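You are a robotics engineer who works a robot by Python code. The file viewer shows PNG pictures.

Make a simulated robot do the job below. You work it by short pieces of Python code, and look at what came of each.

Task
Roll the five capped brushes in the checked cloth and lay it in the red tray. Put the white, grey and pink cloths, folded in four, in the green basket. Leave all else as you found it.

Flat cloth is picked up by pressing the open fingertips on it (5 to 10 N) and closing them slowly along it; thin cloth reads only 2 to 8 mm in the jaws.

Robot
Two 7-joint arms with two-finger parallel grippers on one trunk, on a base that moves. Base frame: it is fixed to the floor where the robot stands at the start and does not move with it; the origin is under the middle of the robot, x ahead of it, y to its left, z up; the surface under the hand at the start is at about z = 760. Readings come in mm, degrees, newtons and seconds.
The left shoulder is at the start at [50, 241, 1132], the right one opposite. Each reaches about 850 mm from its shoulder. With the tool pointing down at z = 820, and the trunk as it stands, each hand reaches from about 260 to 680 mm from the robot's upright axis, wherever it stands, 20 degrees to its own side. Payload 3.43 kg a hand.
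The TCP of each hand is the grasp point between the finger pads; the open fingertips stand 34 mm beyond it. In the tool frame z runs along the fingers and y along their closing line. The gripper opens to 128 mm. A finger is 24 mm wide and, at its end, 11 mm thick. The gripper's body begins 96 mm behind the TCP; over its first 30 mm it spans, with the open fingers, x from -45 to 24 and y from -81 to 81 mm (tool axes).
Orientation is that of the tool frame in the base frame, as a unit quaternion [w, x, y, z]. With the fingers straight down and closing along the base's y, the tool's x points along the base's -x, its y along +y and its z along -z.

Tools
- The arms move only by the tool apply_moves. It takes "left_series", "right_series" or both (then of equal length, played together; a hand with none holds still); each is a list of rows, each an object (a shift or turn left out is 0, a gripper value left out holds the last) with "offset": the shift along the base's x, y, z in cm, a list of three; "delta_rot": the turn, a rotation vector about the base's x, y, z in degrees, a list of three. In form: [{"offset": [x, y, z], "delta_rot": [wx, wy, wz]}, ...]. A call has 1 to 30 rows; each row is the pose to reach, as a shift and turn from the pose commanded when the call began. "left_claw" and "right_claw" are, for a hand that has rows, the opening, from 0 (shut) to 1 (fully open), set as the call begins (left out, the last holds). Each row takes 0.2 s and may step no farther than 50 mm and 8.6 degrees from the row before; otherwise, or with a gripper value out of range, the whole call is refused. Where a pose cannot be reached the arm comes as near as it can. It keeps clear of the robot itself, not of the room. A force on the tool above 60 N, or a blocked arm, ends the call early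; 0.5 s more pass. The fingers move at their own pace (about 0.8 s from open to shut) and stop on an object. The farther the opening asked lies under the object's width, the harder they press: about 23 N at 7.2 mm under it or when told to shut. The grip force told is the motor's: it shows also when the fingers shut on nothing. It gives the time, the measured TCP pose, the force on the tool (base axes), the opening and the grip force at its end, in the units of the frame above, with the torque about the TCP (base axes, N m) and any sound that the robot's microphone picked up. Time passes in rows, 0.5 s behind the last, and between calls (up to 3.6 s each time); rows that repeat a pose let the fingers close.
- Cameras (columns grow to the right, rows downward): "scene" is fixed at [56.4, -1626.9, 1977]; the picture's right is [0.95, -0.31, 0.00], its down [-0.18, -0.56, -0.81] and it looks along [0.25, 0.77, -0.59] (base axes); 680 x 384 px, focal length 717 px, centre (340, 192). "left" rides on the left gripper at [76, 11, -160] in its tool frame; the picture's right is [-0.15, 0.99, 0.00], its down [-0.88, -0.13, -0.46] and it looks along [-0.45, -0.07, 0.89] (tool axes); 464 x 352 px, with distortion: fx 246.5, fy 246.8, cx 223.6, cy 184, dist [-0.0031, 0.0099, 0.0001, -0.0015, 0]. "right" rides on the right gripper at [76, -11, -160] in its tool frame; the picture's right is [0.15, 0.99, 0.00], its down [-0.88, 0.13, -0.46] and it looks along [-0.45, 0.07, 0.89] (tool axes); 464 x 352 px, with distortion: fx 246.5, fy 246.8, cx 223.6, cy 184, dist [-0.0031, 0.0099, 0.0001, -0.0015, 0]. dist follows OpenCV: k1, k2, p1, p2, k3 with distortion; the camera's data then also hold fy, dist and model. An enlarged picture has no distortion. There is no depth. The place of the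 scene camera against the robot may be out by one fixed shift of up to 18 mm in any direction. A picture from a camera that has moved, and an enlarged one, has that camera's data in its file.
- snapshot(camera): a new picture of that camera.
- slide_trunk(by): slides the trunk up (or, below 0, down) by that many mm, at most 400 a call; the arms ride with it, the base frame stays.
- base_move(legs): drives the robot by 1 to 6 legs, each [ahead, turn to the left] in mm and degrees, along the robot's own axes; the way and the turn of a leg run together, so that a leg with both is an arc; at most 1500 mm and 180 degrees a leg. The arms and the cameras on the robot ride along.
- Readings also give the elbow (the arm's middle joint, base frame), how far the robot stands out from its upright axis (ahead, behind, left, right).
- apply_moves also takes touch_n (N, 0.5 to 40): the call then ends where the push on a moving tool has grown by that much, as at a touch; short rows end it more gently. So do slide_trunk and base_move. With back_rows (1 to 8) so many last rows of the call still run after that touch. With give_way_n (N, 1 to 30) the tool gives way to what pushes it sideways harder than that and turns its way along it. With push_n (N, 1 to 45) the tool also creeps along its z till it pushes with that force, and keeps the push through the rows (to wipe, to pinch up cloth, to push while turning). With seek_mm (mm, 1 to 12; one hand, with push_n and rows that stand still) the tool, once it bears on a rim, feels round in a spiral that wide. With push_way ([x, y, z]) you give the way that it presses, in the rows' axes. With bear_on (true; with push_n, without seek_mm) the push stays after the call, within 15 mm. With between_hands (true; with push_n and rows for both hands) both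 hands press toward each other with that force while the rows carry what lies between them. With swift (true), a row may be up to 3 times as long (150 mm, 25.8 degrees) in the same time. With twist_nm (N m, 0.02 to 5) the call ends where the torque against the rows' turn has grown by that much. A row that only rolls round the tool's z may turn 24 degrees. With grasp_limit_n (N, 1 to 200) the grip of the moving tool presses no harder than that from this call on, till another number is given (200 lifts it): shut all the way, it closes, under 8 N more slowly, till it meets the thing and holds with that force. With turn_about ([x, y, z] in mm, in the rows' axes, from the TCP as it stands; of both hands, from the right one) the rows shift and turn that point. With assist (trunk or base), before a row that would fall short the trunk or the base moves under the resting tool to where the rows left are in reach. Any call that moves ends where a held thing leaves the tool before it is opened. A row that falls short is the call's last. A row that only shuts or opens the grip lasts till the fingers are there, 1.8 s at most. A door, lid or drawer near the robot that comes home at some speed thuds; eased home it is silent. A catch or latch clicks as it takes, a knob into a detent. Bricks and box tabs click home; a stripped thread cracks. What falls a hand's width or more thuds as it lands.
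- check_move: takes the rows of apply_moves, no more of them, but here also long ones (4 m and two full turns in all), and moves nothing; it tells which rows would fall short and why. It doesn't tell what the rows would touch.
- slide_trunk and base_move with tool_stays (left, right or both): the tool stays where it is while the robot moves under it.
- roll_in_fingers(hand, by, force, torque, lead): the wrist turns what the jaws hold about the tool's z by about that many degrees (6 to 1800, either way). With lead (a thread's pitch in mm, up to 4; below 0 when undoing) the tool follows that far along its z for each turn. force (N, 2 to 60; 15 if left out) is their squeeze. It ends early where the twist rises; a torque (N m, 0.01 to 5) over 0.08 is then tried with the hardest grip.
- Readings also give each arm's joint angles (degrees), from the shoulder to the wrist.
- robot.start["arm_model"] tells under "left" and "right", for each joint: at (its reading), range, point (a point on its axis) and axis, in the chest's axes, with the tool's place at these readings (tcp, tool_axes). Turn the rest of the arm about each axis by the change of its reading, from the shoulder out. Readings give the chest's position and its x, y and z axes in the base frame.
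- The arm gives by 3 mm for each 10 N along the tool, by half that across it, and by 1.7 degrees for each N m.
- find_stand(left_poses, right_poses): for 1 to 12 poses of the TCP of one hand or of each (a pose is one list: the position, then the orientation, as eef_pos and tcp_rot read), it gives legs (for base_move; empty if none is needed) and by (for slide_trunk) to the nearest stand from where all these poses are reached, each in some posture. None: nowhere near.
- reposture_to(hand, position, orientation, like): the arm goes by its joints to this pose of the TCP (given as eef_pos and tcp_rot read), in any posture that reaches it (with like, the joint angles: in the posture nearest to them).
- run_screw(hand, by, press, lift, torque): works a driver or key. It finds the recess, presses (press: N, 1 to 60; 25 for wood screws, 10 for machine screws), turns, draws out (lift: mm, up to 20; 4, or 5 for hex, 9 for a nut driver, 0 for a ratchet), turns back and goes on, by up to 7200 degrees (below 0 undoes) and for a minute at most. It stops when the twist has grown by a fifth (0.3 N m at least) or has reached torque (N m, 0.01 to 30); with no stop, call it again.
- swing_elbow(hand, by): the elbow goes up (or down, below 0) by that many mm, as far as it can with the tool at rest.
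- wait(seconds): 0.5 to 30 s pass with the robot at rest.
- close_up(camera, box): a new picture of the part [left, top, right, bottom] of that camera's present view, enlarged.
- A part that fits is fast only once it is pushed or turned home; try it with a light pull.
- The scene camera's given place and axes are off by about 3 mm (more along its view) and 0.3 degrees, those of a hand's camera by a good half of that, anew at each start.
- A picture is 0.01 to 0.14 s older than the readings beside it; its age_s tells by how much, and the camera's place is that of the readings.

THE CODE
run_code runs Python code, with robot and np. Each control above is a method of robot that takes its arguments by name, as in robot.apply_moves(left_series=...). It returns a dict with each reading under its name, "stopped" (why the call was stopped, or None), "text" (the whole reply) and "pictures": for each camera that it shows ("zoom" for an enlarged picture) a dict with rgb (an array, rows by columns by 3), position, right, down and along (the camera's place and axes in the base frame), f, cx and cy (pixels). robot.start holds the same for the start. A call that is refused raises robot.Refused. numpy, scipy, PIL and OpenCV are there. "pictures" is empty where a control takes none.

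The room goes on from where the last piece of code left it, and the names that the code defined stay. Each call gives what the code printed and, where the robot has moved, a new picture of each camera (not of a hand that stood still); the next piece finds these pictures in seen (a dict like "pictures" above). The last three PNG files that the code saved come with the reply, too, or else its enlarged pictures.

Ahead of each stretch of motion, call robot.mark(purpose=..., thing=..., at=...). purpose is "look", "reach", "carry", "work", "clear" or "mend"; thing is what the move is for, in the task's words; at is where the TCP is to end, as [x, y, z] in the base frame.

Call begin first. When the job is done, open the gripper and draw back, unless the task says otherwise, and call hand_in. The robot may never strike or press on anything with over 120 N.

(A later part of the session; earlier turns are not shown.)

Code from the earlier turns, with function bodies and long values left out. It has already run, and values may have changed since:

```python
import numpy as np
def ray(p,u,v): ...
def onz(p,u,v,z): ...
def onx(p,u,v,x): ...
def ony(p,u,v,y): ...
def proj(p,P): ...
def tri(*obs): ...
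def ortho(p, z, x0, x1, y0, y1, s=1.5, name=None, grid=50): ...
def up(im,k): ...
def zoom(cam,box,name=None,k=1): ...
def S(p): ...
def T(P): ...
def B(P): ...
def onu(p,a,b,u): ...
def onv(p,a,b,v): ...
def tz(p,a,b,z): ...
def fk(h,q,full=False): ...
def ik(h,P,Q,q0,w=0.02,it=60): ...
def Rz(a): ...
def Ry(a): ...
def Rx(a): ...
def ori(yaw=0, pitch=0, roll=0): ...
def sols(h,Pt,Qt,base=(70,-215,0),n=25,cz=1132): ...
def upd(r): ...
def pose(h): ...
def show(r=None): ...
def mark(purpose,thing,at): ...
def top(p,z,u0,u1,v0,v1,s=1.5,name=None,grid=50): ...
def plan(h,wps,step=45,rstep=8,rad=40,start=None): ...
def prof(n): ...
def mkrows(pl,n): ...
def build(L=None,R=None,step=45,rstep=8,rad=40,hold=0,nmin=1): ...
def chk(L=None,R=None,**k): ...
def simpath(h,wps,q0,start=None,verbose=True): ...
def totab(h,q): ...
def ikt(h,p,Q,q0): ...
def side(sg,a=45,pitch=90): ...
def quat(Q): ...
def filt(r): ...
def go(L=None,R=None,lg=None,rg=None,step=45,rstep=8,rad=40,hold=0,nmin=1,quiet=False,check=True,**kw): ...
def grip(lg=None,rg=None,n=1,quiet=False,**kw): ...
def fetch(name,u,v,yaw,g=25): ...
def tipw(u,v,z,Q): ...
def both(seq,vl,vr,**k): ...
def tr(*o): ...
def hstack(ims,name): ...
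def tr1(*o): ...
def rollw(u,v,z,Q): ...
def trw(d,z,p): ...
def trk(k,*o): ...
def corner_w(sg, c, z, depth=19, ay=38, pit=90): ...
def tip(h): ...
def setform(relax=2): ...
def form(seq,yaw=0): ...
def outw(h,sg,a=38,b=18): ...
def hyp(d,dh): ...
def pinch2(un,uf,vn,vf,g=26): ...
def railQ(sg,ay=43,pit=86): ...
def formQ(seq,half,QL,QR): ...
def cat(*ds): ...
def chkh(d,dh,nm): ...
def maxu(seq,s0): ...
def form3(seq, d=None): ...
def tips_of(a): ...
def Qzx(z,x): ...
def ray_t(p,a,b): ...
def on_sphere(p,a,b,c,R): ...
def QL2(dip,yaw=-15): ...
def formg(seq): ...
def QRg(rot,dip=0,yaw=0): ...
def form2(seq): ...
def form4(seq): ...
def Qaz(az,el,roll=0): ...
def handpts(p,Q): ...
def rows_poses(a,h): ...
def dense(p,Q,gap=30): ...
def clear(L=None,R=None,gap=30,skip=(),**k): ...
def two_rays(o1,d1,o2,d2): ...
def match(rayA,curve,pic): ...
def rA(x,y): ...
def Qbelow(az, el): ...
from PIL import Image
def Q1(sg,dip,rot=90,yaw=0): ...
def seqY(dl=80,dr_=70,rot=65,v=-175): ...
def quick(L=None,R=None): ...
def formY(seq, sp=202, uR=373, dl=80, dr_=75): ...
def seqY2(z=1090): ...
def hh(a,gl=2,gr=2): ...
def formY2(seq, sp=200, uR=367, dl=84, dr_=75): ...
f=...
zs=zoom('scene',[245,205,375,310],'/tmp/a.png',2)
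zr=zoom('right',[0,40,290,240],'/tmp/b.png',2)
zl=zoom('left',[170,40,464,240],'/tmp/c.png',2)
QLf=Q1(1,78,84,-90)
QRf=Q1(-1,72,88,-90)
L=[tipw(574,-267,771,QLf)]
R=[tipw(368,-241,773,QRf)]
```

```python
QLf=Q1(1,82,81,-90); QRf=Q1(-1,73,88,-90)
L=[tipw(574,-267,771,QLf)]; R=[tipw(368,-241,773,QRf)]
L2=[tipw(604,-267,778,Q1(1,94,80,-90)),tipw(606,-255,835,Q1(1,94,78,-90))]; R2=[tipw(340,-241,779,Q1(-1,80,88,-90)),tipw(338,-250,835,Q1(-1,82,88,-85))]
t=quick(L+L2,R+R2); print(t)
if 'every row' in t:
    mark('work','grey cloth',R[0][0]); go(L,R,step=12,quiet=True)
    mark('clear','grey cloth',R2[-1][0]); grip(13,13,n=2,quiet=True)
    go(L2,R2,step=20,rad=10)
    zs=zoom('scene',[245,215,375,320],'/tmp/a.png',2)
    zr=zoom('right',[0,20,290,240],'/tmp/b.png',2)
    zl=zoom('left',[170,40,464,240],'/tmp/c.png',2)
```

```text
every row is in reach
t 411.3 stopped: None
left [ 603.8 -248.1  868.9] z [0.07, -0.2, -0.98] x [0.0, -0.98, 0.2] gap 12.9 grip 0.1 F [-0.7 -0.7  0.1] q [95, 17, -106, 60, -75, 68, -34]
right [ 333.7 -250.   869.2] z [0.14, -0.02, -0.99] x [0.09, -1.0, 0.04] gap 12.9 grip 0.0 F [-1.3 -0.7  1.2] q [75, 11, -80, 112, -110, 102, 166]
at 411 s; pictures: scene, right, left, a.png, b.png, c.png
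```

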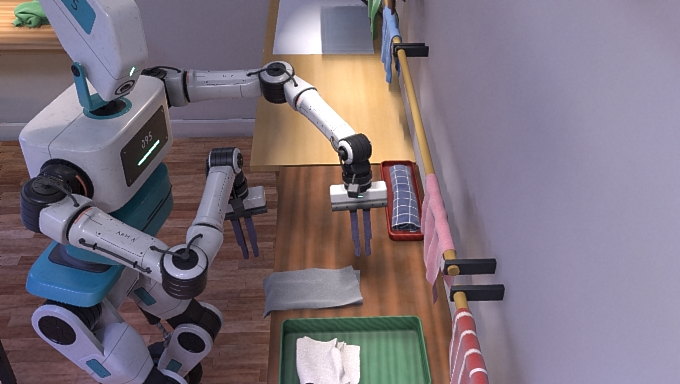

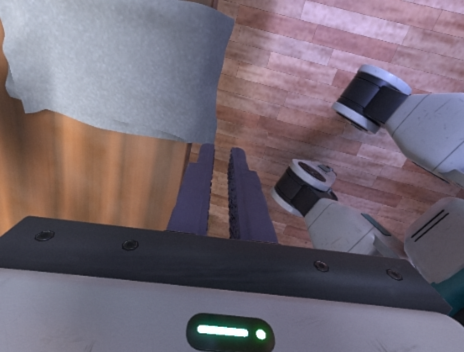

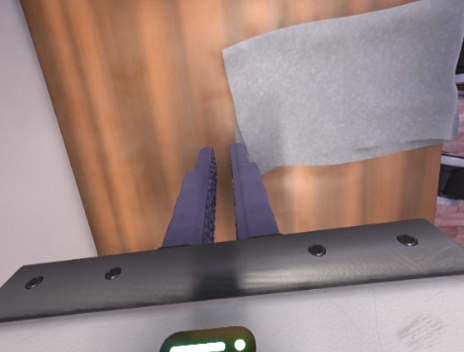

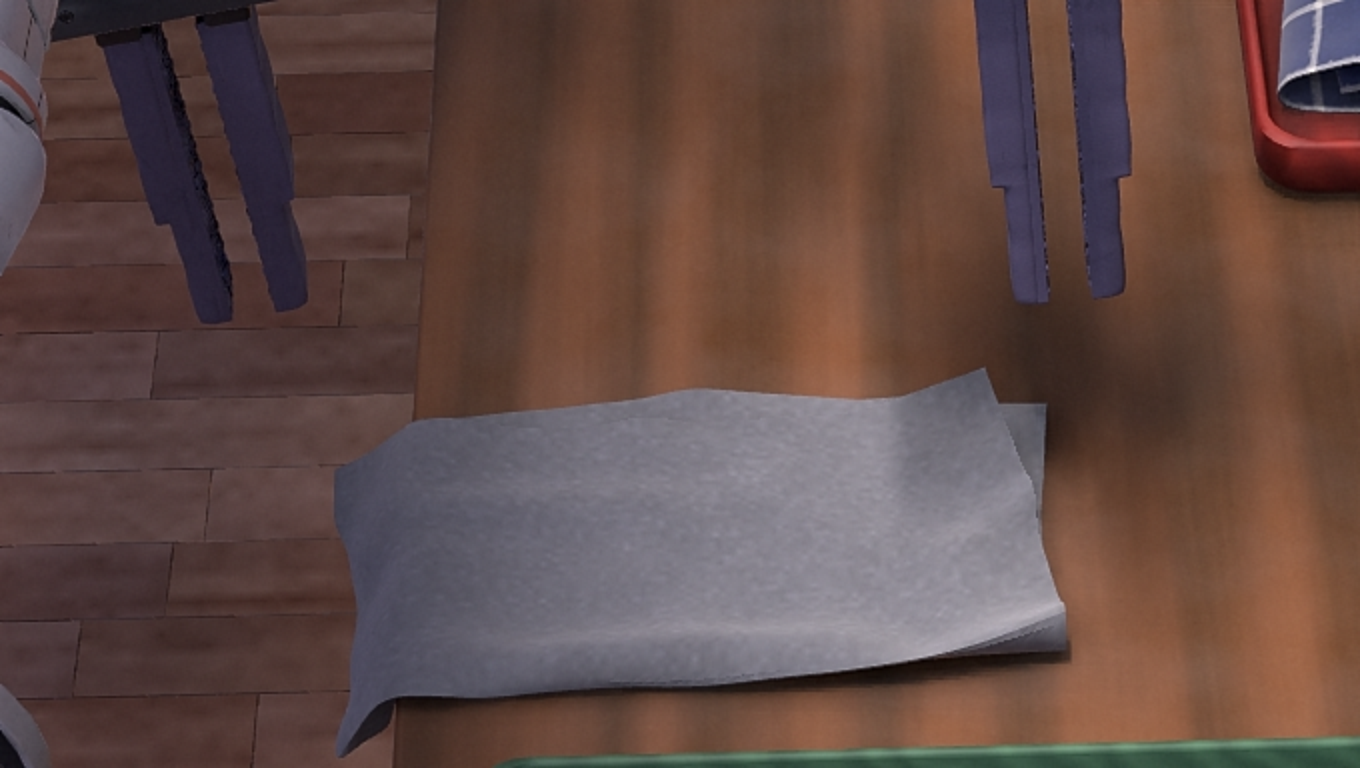

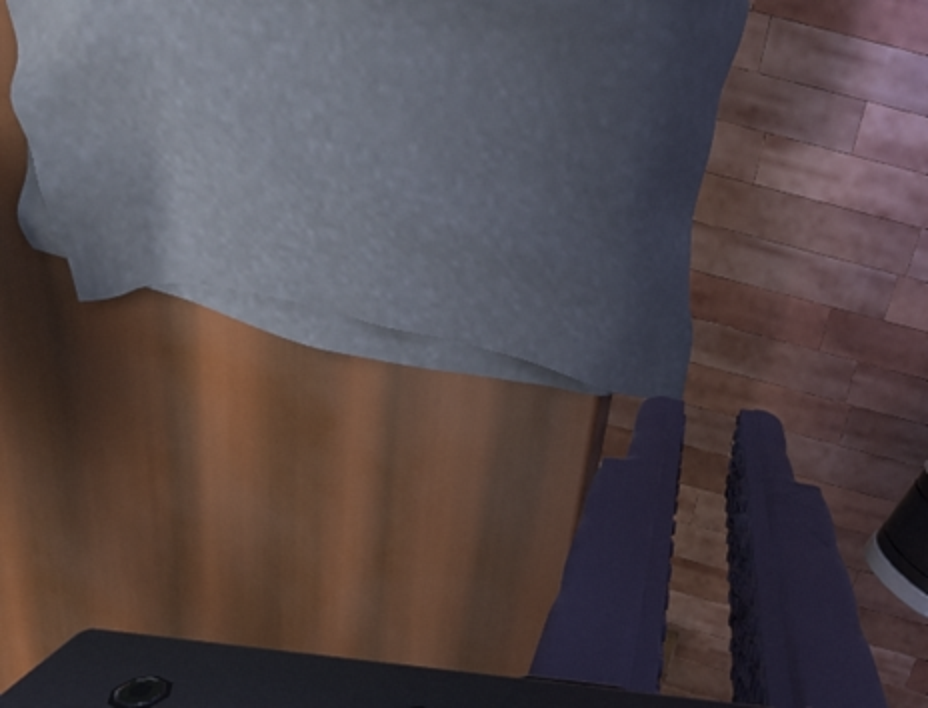

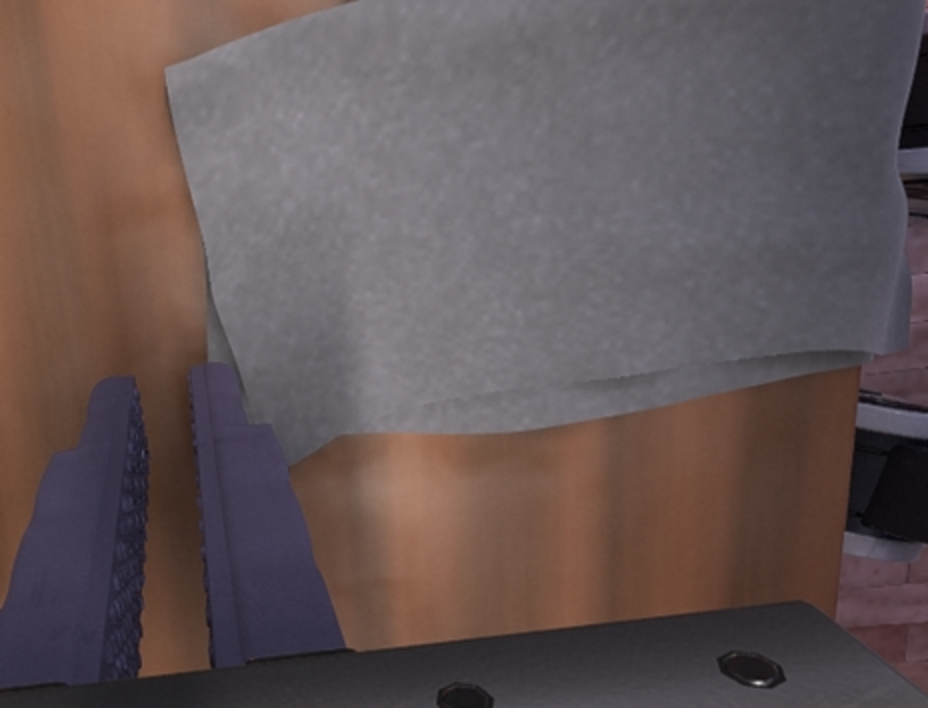

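```python
zs=zoom('scene',[245,260,315,325],'/tmp/a.png',2)
zr=zoom('right',[150,0,270,160],'/tmp/b.png',2)
zl=zoom('left',[380,0,464,160],'/tmp/c.png',2)
```

```text
at 411 s; pictures: a.png, b.png, c.png
```

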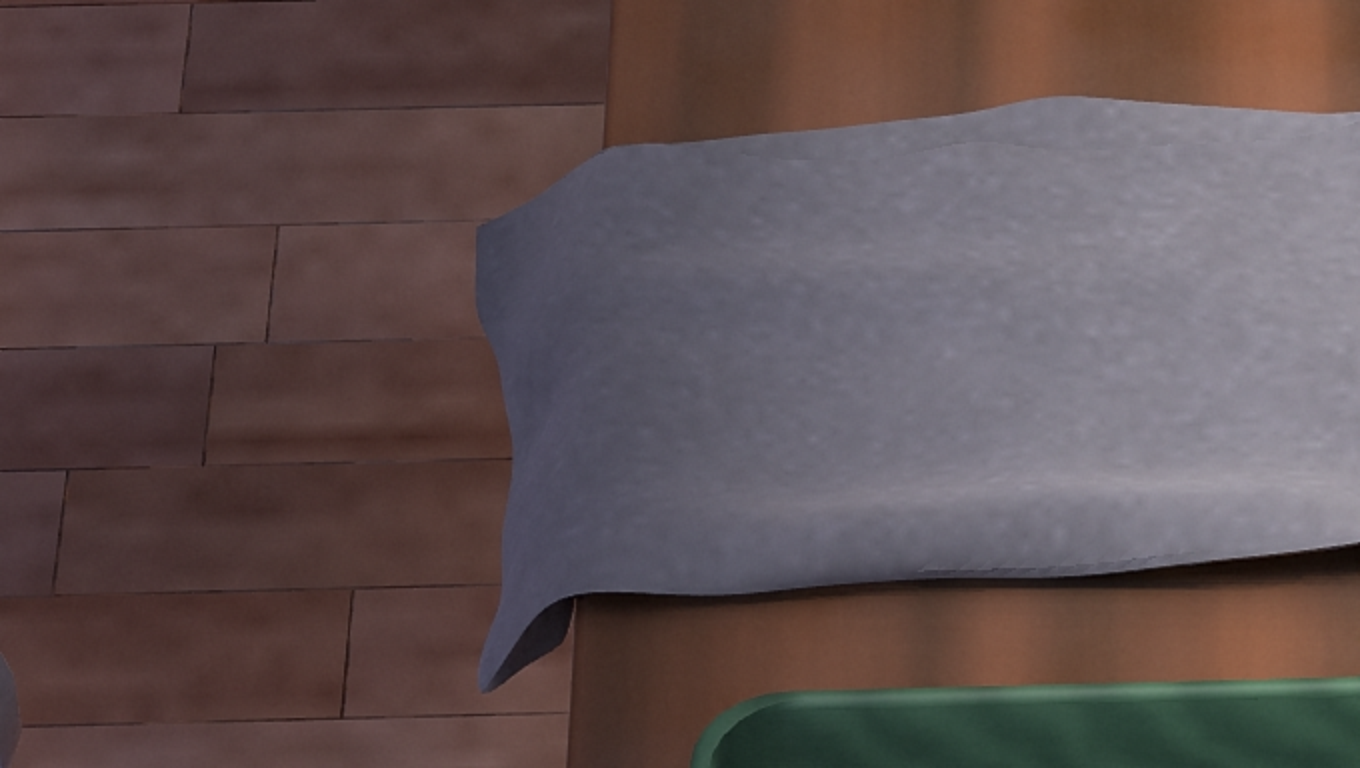

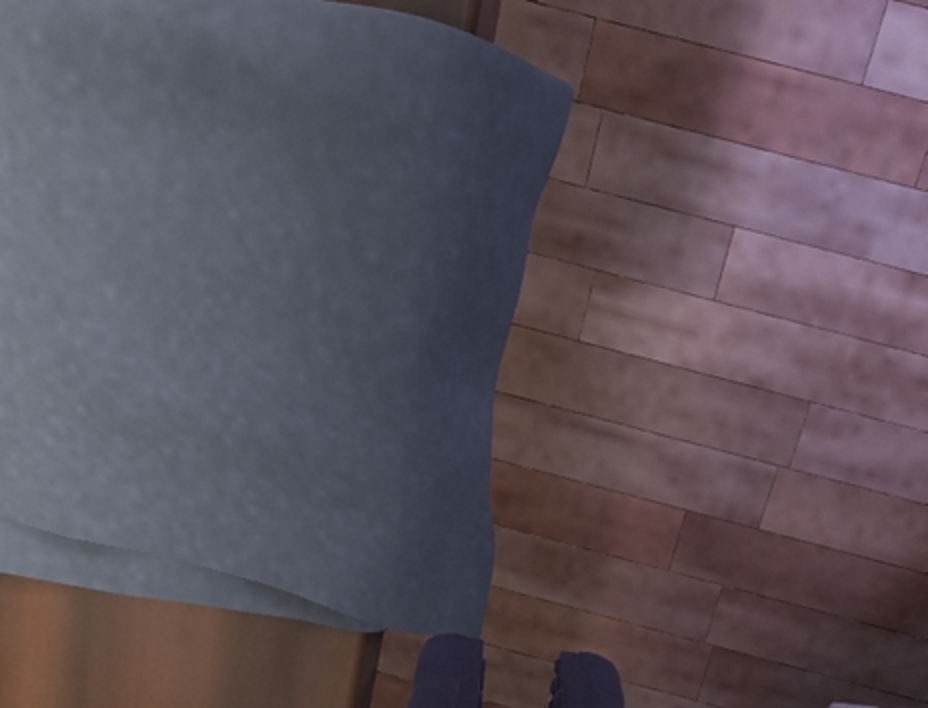

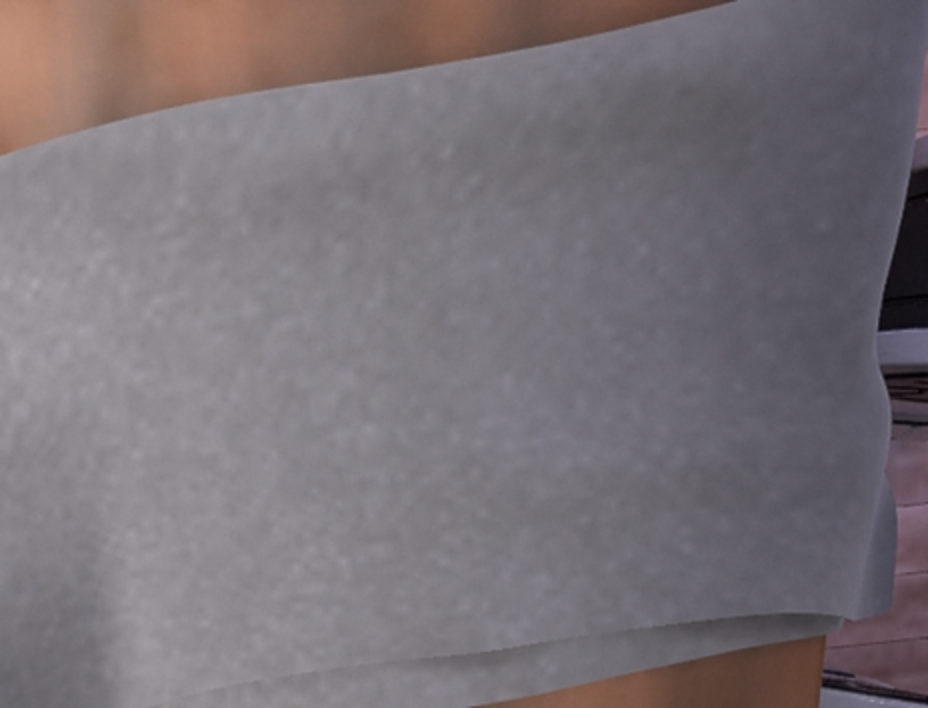

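```python
print('open corner top',tr((S(zs),478,229),(zl,892,611)),tr((S(zs),478,229),(zr,482,640)))
print('fold corner',tr((S(zs),485,692),(zr,573,89)))
print('mid',tr((S(zs),512,450),(zr,500,360)))
print('edge at table', tz(S(zs),607/2,148/2,762), tz(S(zs),575/2,596/2,764), tz(zr,383/2,630/2,762), tz(zr,480/2,36/2,765))
print('lower at fold', [np.round(onv(S(zs),562/2,643/2,v),1) for v in(-345,-355,-362)])
print('table edge in right cam',tz(zr,380/2,650/2,760),tz(zr,362/2,650/2,760),tz(zr,500/2,10/2,760),tz(zr,478/2,10/2,760), 'scene',tz(S(zs),572/2,700/2,760),tz(S(zs),609/2,50/2,760))
print(T(zr['position']))
```

```text
open corner top (array([ 356.5, -232.6,  737.8]), [0.1, 0.1]) (array([ 357.8, -231.1,  737.2]), [1.6, 1.6])
fold corner (array([ 366.3, -362.9,  734. ]), [2.0, 2.0])
mid (array([ 368.8, -302.9,  742.1]), [1.6, 1.6])
edge at table [ 385.2 -234.5  762. ] [ 384.2 -367.   764. ] [ 382.3 -233.6  762. ] [ 385.3 -362.8  765. ]
lower at fold [array([ 378.7, -345. ,  728.3]), array([ 379.7, -355. ,  738.6]), array([ 380.4, -362. ,  745.8])]
table edge in right cam [ 382.5 -227.4  760. ] [ 387.2 -226.1  760. ] [ 383.3 -368.9  760. ] [ 387.8 -367.9  760. ] scene [ 384.5 -391.3  760. ] [ 384.2 -201.5  760. ]
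[ 328.7 -319.6 1032.6]
at 411 s; pictures: none, as the robot has not moved
```

```python
def Qc(sg,dip,toe=15,rot=90,flip=False):
    Q=Ry(rot-90)@Rz(sg*toe)@Q1(sg,dip)
    return Q@Rz(180) if flip else Q
for flip in(True,False):
  for toe,dip in((18,25),(15,32)):
    QLc=Qc(1,dip,toe,90,flip); QRc=Qc(-1,32,15)
    Lp=[tipw(480,-200,850,Qzx((0.15,-0.6,-0.8),(-0.7 if flip else 0.7,-0.6,0.3))),tipw(362,-198,800,QLc),tipw(364,-202,750,QLc)]
    Rp=[tipw(345,-330,835,Q1(-1,60,90,-45)),tipw(360,-398,800,QRc),tipw(364,-394,750,QRc)]
    sq=[(372,-298,758),(380,-298,900),(345,-310,1010),(340,-310,955),(420,-310,950),(505,-310,860),(440,-310,840),(372,-310,780)]
    L=Lp+[tipw(u,v+45,z,QLc) for u,v,z in sq]; R=Rp+[tipw(u,v-45,z,QRc) for u,v,z in sq]
    print(flip,toe,dip,quick(L,R)[:600]); clear(Lp,Rp,gap=60)
```

```text
True 18 25 left hand would fall short: row 6, 7 (row 6: joint 4 at its end (1 is at the shoulder); short by 88.0 mm and 0.0 degrees; another posture of the arm reaches the last pose; with assist the robot looks for a place from which the rows are in reach)
left {'table': (5, 12)}
right {'table': (16, 14), 'bkN': (13, 14), 'bkR': (36, 14)}
True 15 32 left hand would fall short: row 6, 7 (row 6: joint 4 at its end (1 is at the shoulder); short by 63.0 mm and 0.0 degrees; another posture of the arm reaches the last pose; with assist the robot looks for a place from which the rows are in reach)
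left {'table': (6, 12)}
right {'table': (16, 14), 'bkN': (13, 14), 'bkR': (36, 14)}
False 18 25 left hand would fall short: row 6, 7 (row 6: joint 4 at its end (1 is at the shoulder); short by 88.0 mm and 0.0 degrees; another posture of the arm reaches the last pose; with assist the robot looks for a place from which the rows are in reach)
left {'table': (4, 16)}
right {'table': (15, 17), 'bkN': (13, 18), 'bkR': (36, 18)}
False 15 32 left hand would fall short: row 6, 7 (row 6: joint 4 at its end (1 is at the shoulder); short by 68.0 mm and 0.0 degrees; another posture of the arm reaches the last pose; with assist the robot looks for a place from which the rows are in reach)
left {'table': (7, 15)}
right {'table': (15, 16), 'bkN': (13, 17), 'bkR': (36, 17)}
at 411 s; pictures: scene
```

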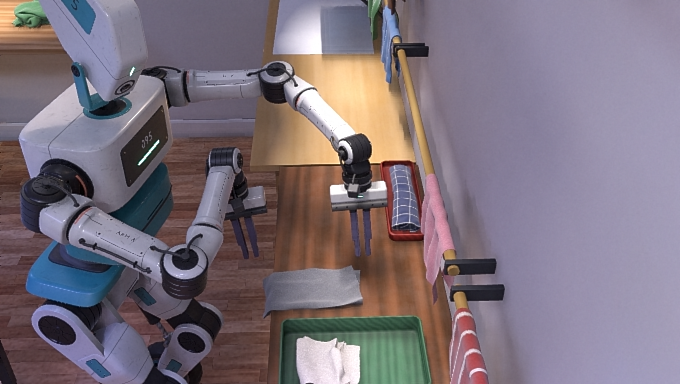

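```python
def fb(seq,half=45,dl=28,dr_=32,toe=15,flip=True):
    return dict(L=[tipw(u,v+half,z,Qc(1,dl,toe,rot,flip)) for u,v,z,rot in seq],R=[tipw(u,v-half,z,Qc(-1,dr_,toe,rot)) for u,v,z,rot in seq])
QLc=Qc(1,28,15,90,True); QRc=Qc(-1,32,15)
Lp=[tipw(480,-200,850,Qzx((0.15,-0.6,-0.8),(-0.7,-0.6,0.3))),tipw(362,-198,800,QLc),tipw(364,-202,750,QLc)]
Rp=[tipw(345,-330,835,Q1(-1,60,90,-45)),tipw(360,-398,800,QRc),tipw(364,-394,750,QRc)]
for rot in(120,135,150):
    f=fb([(372,-298,758,90),(385,-298,900,105),(362,-310,1010,rot),(358,-310,955,rot),(420,-310,950,rot-15),(505,-310,860,100),(440,-310,840,95),(372,-310,780,90)])
    print(rot,quick(Lp+f['L'],Rp+f['R'])[:500])
```

```text
120 every row is in reach
135 every row is in reach
150 every row is in reach
at 411 s; pictures: scene
```

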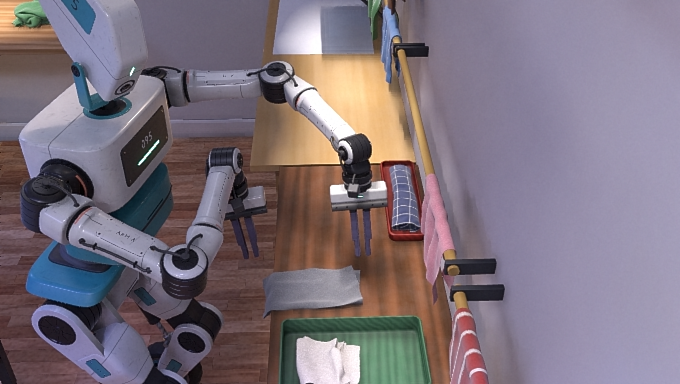

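```python
Lp=[tipw(480,-205,845,Qzx((0.15,-0.6,-0.8),(-0.7,-0.6,0.3))),tipw(360,-196,810,QLc),tipw(361,-200,750,QLc)]
Rp=[tipw(342,-335,838,Q1(-1,60,90,-45)),tipw(358,-400,805,QRc),tipw(362,-396,750,QRc)]
clear(Lp,Rp,gap=60,rad=25); a=build(Lp,Rp,rad=25); print(hh(a,60,60))
mark('reach','grey cloth',Lp[-1][0])
go(Lp,Rp,lg=60,rg=60,rad=25)
zl=zoom('left',[140,70,320,220],'/tmp/a.png',2)
zr=zoom('right',[140,70,320,220],'/tmp/b.png',2)
```

```text
left {'table': (15, 12)}
right {'table': (17, 13), 'bkN': (13, 14), 'bkR': (35, 14)}
[105, 98, 103, 99, 106, 134, 144, 137, 132, 132, 141, 151, 153, 150]
t 414.6 stopped: None
left [ 352.6 -171.2  765.3] z [0.23, -0.85, -0.47] x [-0.97, -0.26, -0.0] gap 60.0 grip 0.1 F [-0.  -1.   1.6] q [25, 67, -74, 125, -164, 8, -62]
right [ 354.4 -423.3  767.1] z [0.22, 0.82, -0.53] x [0.97, -0.26, 0.0] gap 60.0 grip 0.1 F [1.1 2.9 1.4] q [43, 57, -69, 92, -52, 52, 1]
at 415 s; pictures: scene, right, left, a.png, b.png
```

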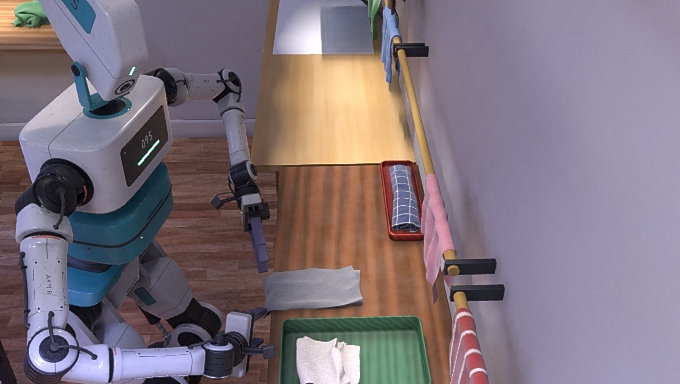

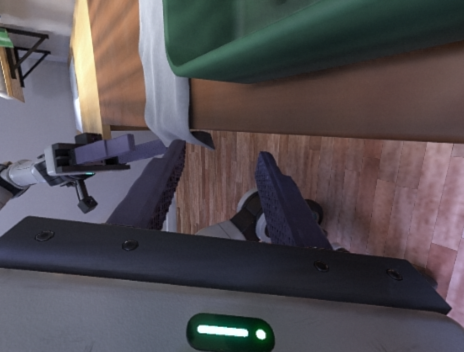

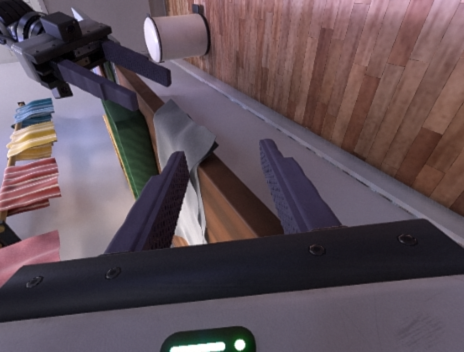

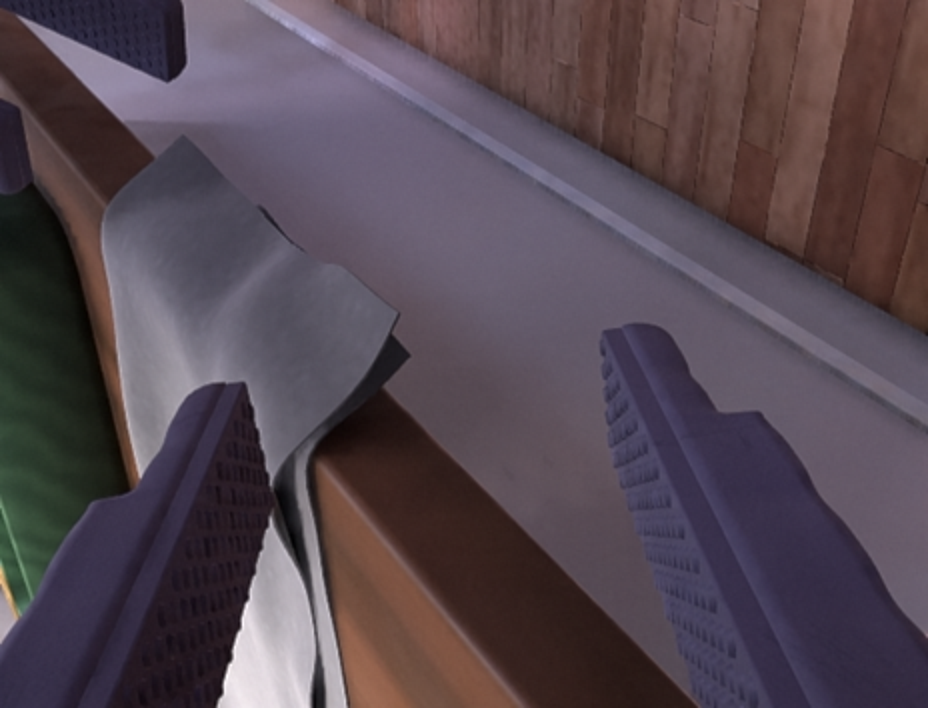

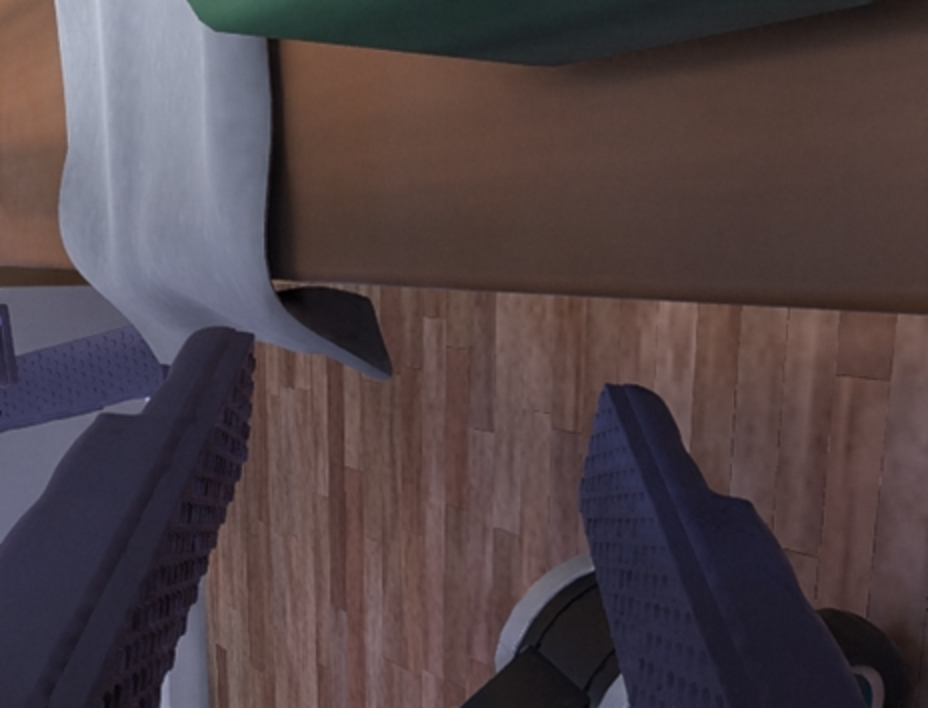

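```python
print('top edge',[np.round(tz(zl,a/2,b/2,760),1) for a,b in((318,458),(420,580),(523,705))])
print('bottom edge on u=386',[np.round(onu(zl,a/2,b/2,386),1) for a,b in((386,390),(690,703),(152,158))])
print('top corner',[np.round(onv(zl,399/2,313/2,v),1) for v in(-228,-232,-236)])
print('low corner',[np.round(onv(zl,411/2,356/2,v),1) for v in(-228,-233,-238)])
print('fold tip',tr((zl,185,135),(zr,391,377)),'low near fold',tr((zl,260,206),(zr,370,298)))
print('right cam edge',[np.round(tz(zr,a/2,b/2,760),1) for a,b in((280,279),(600,295),(920,314),(10,267))])
p,Q=pose('left'); print('tips in left cam', [np.round(proj(zl,B(p+Q@np.array([x,y,34])))*2) for x in(12,-12) for y in(-30,30)])
p,Q=pose('right'); print('tips in right cam', [np.round(proj(zr,B(p+Q@np.array([x,y,34])))*2) for x in(12,-12) for y in(-30,30)])
```

```text
top edge [array([ 381.9, -228.3,  760. ]), array([ 381.7, -185.2,  760. ]), array([ 381.9, -151.2,  760. ])]
bottom edge on u=386 [array([ 386. , -249.2,  733.8]), array([ 386. , -140.8,  734.3]), array([ 386. , -406.6,  735.4])]
top corner [array([ 354.5, -228. ,  740.2]), array([ 357. , -232. ,  738.2]), array([ 359.5, -236. ,  736.2])]
low corner [array([ 364.8, -228. ,  738. ]), array([ 368.2, -233. ,  735.4]), array([ 371.6, -238. ,  732.9])]
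fold tip (array([ 364.9, -359.8,  737.9]), [1.9, 1.9]) low near fold (array([ 379.2, -335.1,  728.1]), [2.6, 2.6])
right cam edge [array([ 386.4, -352.9,  760. ]), array([ 387.1, -449.2,  760. ]), array([ 387.2, -496.5,  760. ]), array([ 384.3, -132.6,  760. ])]
tips in left cam [array([249., 382.]), array([590., 333.]), array([277., 505.]), array([602., 460.])]
tips in right cam [array([279., 337.]), array([622., 386.]), array([268., 465.]), array([593., 509.])]
at 415 s; pictures: none, as the robot has not moved
```

```python
sc=[(371,749),(366,757),(362,765),(366,773),(371,775)]
Ls=[tipw(u,-260,z,QLc) for u,z in sc]; Rs=[tipw(u+0.5,-335,z,QRc) for u,z in sc]
clear(Ls,Rs,gap=60,step=6,rad=3); clear(Ls[-1:],Rs[-1:],gap=4)
a=build(Ls,Rs,step=8,rad=3); print(len(a['left_series']),robot.check_move(**a)['text'][:300],hh(a,60,60))
f=fb([(385,-298,900,105),(362,-310,1010,135),(358,-310,955,135),(420,-310,950,120),(505,-310,860,100),(440,-310,840,95),(372,-310,780,90)],half=37)
print(quick(Ls+f['L'],Rs+f['R'])[:500])
```

```text
left {'table': (6, 17)}
right {'table': (7, 17), 'bkR': (35, 1), 'bkN': (12, 1)}
left {'table': (5, 2)}
right {'table': (5, 2), 'bkN': (25, 1)}
13 every row is in reach [141, 126, 110, 95, 80, 64, 49, 34, 29, 29, 29, 29, 29]
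every row is in reach
at 415 s; pictures: scene
```

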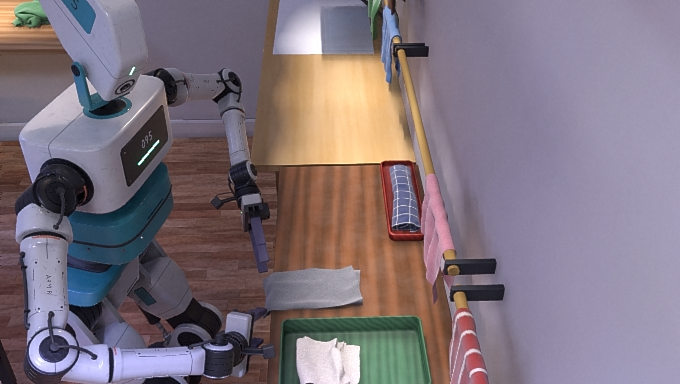

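```python
sc=[(372,749),(367,757),(363,765),(367,773),(372,776)]
Ls=[tipw(u,-260,z,QLc) for u,z in sc]; Rs=[tipw(u+1,-335,z,QRc) for u,z in sc]
mark('reach','grey cloth',Ls[-1][0])
go(Ls,Rs,step=9,rad=3)
zl=zoom('left',[140,70,320,220],'/tmp/a.png',2)
zr=zoom('right',[140,70,320,220],'/tmp/b.png',2)
zs=zoom('scene',[240,255,310,325],'/tmp/c.png',1)
```

```text
t 417.5 stopped: None
left [ 364.5 -231.1  792.5] z [0.22, -0.85, -0.47] x [-0.97, -0.26, 0.0] gap 60.0 grip 0.1 F [ 0.6 -1.   0. ] q [22, 54, -62, 125, -145, 23, -81]
right [ 365.6 -363.2  794.5] z [0.22, 0.82, -0.54] x [0.97, -0.26, -0.01] gap 60.0 grip 0.0 F [ 2.5  4.  -0.7] q [48, 53, -73, 100, -60, 45, 16]
at 417 s; pictures: scene, right, left, a.png, b.png, c.png
```

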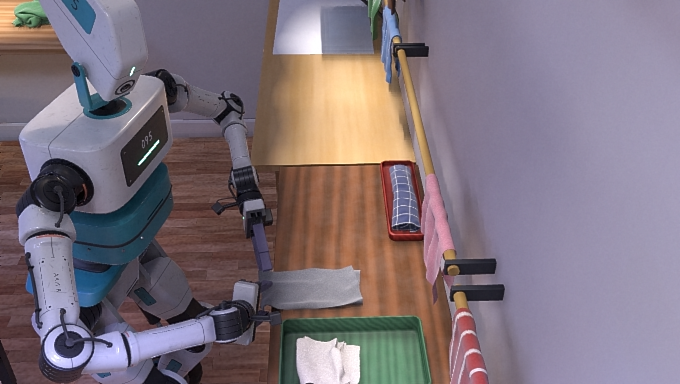

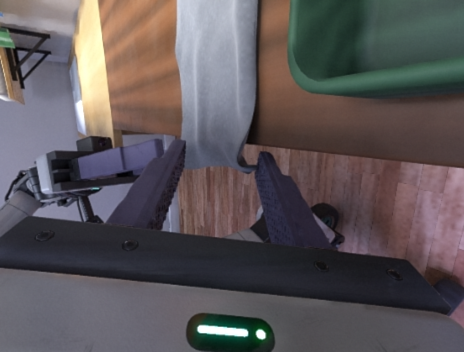

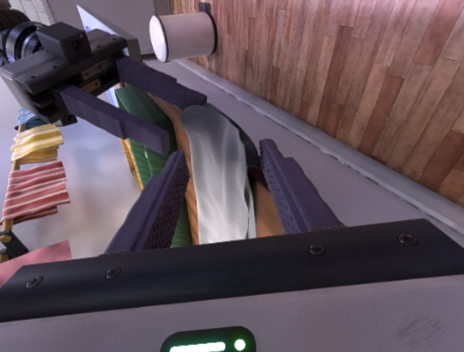

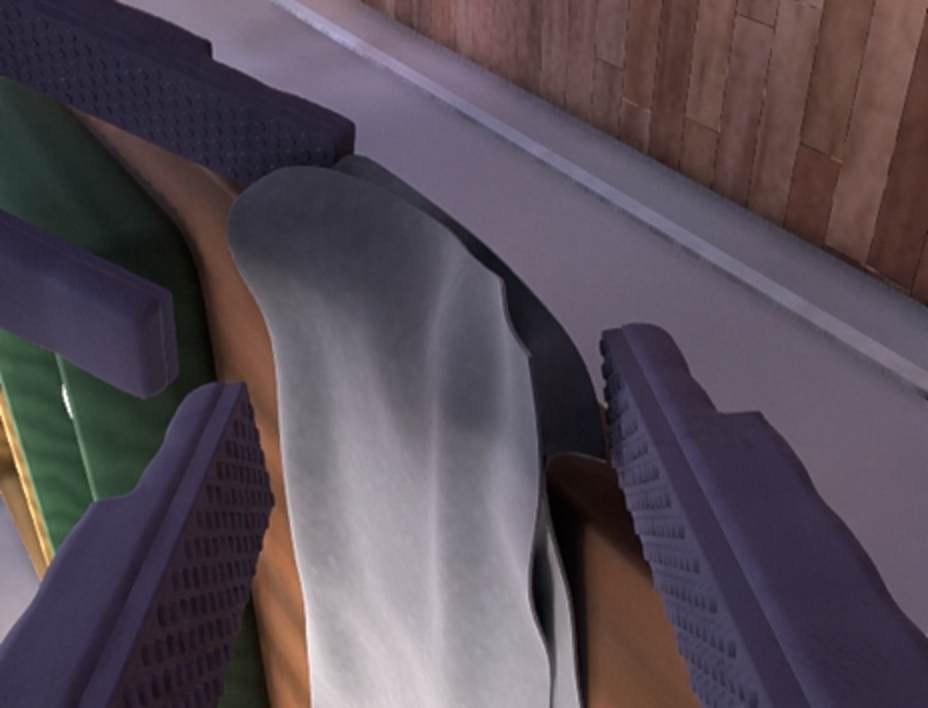

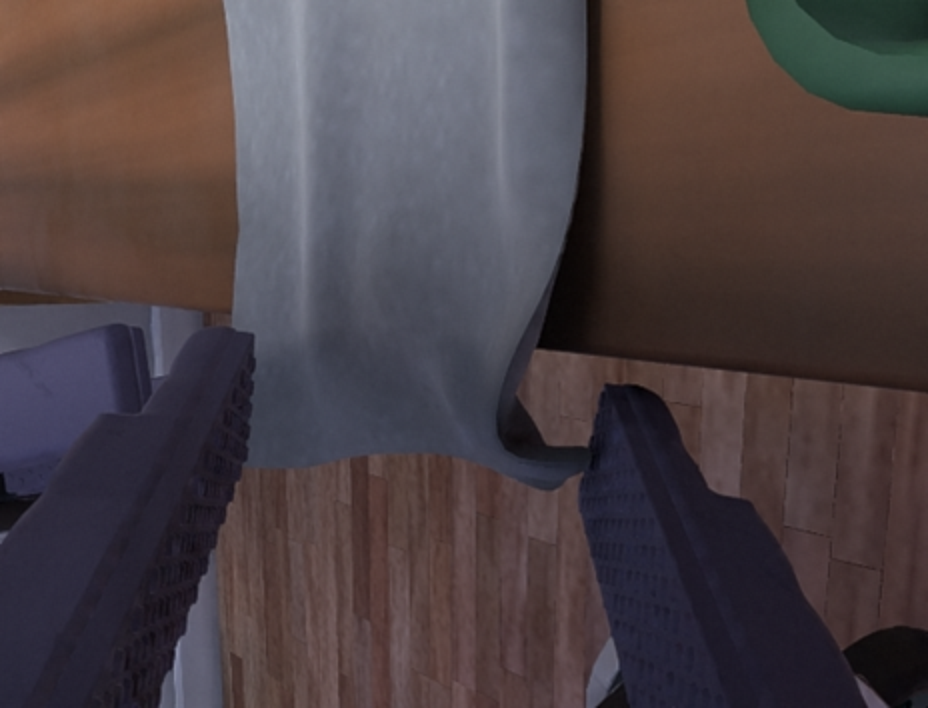

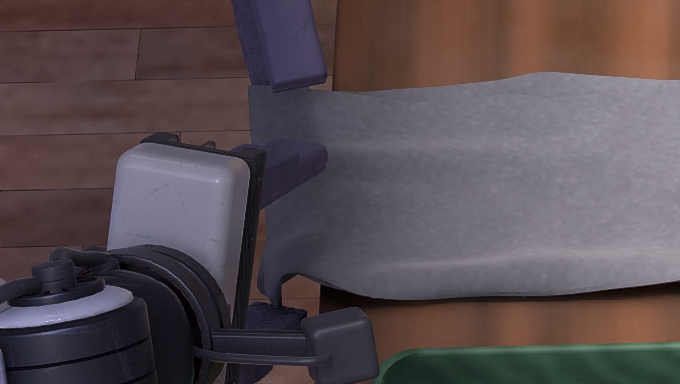

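```python
X,e=tri((zr,588/2,455/2),(zl,350/2,157/2)); X=T(X); p,Q=pose('right'); print('fold tip',X,e,'tool',np.round((X-p)@Q,1))
X,e=tri((zr,240/2,468/2),(zl,530/2,355/2)); print('top corner?',T(X),e)
X,e=tri((S(zs),249,86),(zl,530/2,355/2)); X=T(X); p,Q=pose('left'); print('top corner',X,e,np.round((X-p)@Q,1))
zl2=zoom('left',[230,125,290,195],'/tmp/a.png',2)
zr2=zoom('right',[225,135,285,190],'/tmp/b.png',2)
im=Image.open('/tmp/a.png').point(lambda x:min(255,int(255*(x/255)**0.55))); im.save('/tmp/a.png')
im=Image.open('/tmp/b.png').point(lambda x:min(255,int(255*(x/255)**0.55))); im.save('/tmp/b.png')
```

```text
fold tip [ 362.8 -345.5  749. ] [3.8, 3.8] tool [-7.  29.7 38.2]
top corner? [ 348.2 -236.3  771.4] [0.6, 0.6]
top corner [ 347.7 -236.5  771.2] [0.0, 0.0] [17.6 18.3 10.9]
at 417 s; pictures: a.png, b.png
```

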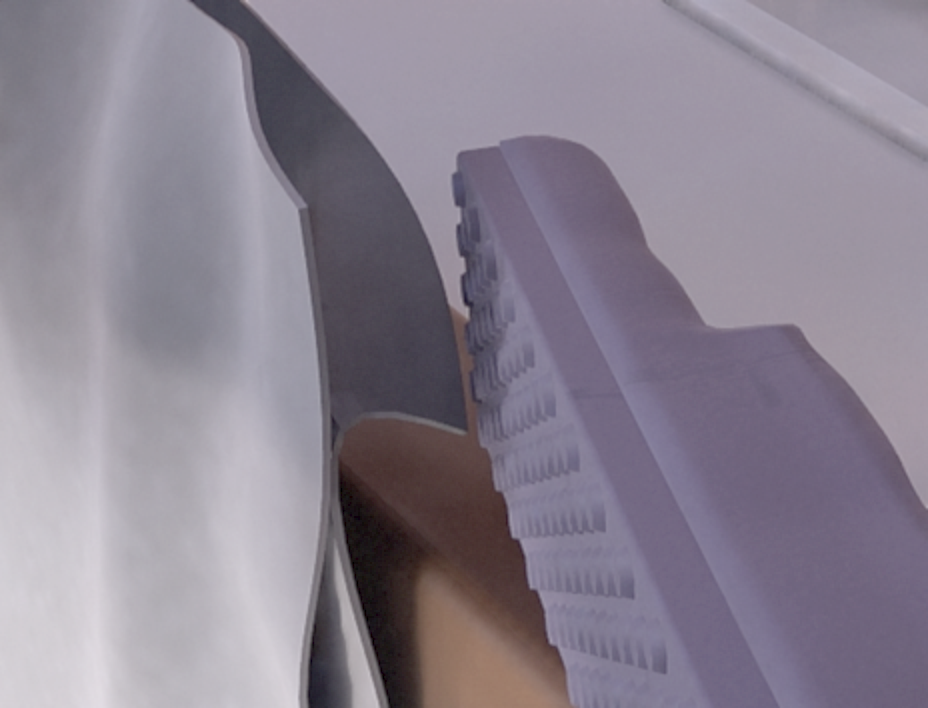

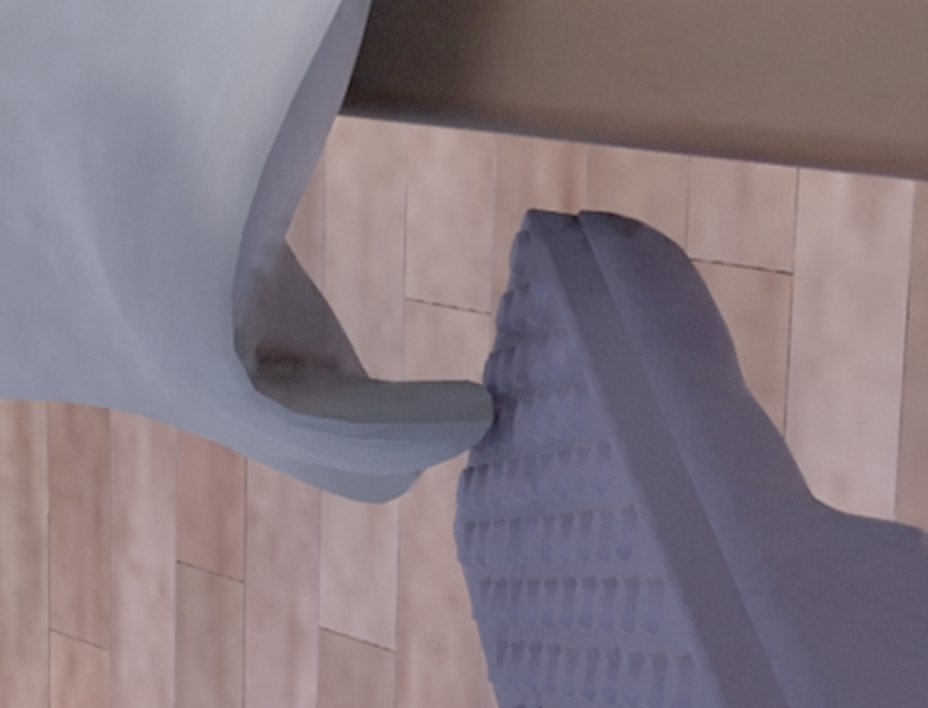

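```python
scL=[(366,-256,760),(368,-256,745),(373,-272,745),(365,-272,752),(357,-272,760),(352,-271,769),(350,-270,778),(352,-270,785),(368,-270,785)]
scR=[(369,-340,762),(370,-340,746),(374,-328,746),(369,-328,754),(363,-328,762),(359,-329,770),(357,-330,778),(358,-330,784),(367,-330,784)]
Ls=[tipw(*w,QLc) for w in scL]; Rs=[tipw(*w,QRc) for w in scR]
clear(Ls,Rs,gap=60,step=6,rad=2); a=build(Ls,Rs,step=8,rad=2); print(len(a['left_series']),robot.check_move(**a)['text'][:200],hh(a,60,60))
print(np.round(tips_of(a)['left']).tolist())
```

```text
left {'table': (6, 8)}
right {'table': (6, 1), 'bkN': (10, 7), 'bkL': (45, 9)}
16 every row is in reach [31, 35, 38, 38, 36, 25, 12, 12, 13, 14, 15, 17, 17, 14, 14, 14]
[[371.0, -259.0, 773.0], [368.0, -257.0, 766.0], [366.0, -256.0, 759.0], [367.0, -256.0, 751.0], [369.0, -258.0, 745.0], [371.0, -265.0, 745.0], [372.0, -272.0, 746.0], [366.0, -272.0, 751.0], [361.0, -272.0, 756.0], [356.0, -272.0, 762.0], [352.0, -271.0, 769.0], [350.0, -270.0, 776.0], [352.0, -270.0, 783.0], [359.0, -270.0, 785.0], [365.0, -270.0, 785.0], [368.0, -270.0, 785.0]]
at 417 s; pictures: scene
```

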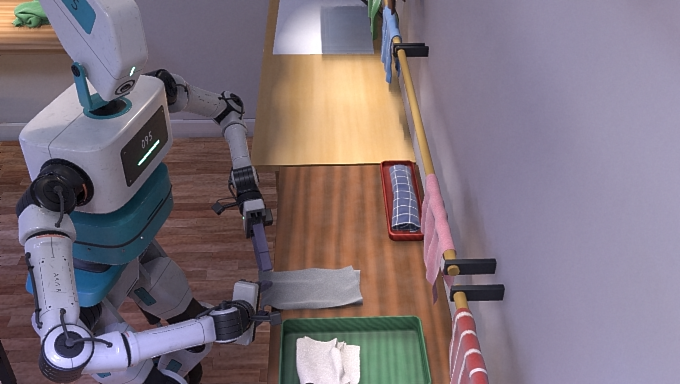

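```python
mark('mend','grey cloth',Ls[2][0])
go(Ls[:3],Rs[:3],step=9,rad=2,quiet=True)
def bright(f,g=0.6): Image.open(f).point(lambda x:min(255,int(255*(x/255)**g))).save(f)
zl=zoom('left',[190,95,300,205],'/tmp/a.png',2); bright('/tmp/a.png')
zr=zoom('right',[190,110,300,200],'/tmp/b.png',2); bright('/tmp/b.png')
show()
```

```text
left [ 365.5 -243.   761.1] z [0.22, -0.85, -0.47] x [-0.97, -0.26, 0.0] gap 60.0 grip 0.0 F [0.3 0.2 0.7] q [18, 49, -60, 120, -144, 22, -87]
right [ 366.7 -355.6  764.2] z [0.22, 0.82, -0.53] x [0.97, -0.25, 0.0] gap 60.0 grip 0.0 F [ 1.   1.3 -1.9] q [45, 50, -73, 96, -60, 44, 11]
at 419 s; pictures: scene, right, left, a.png, b.png
```

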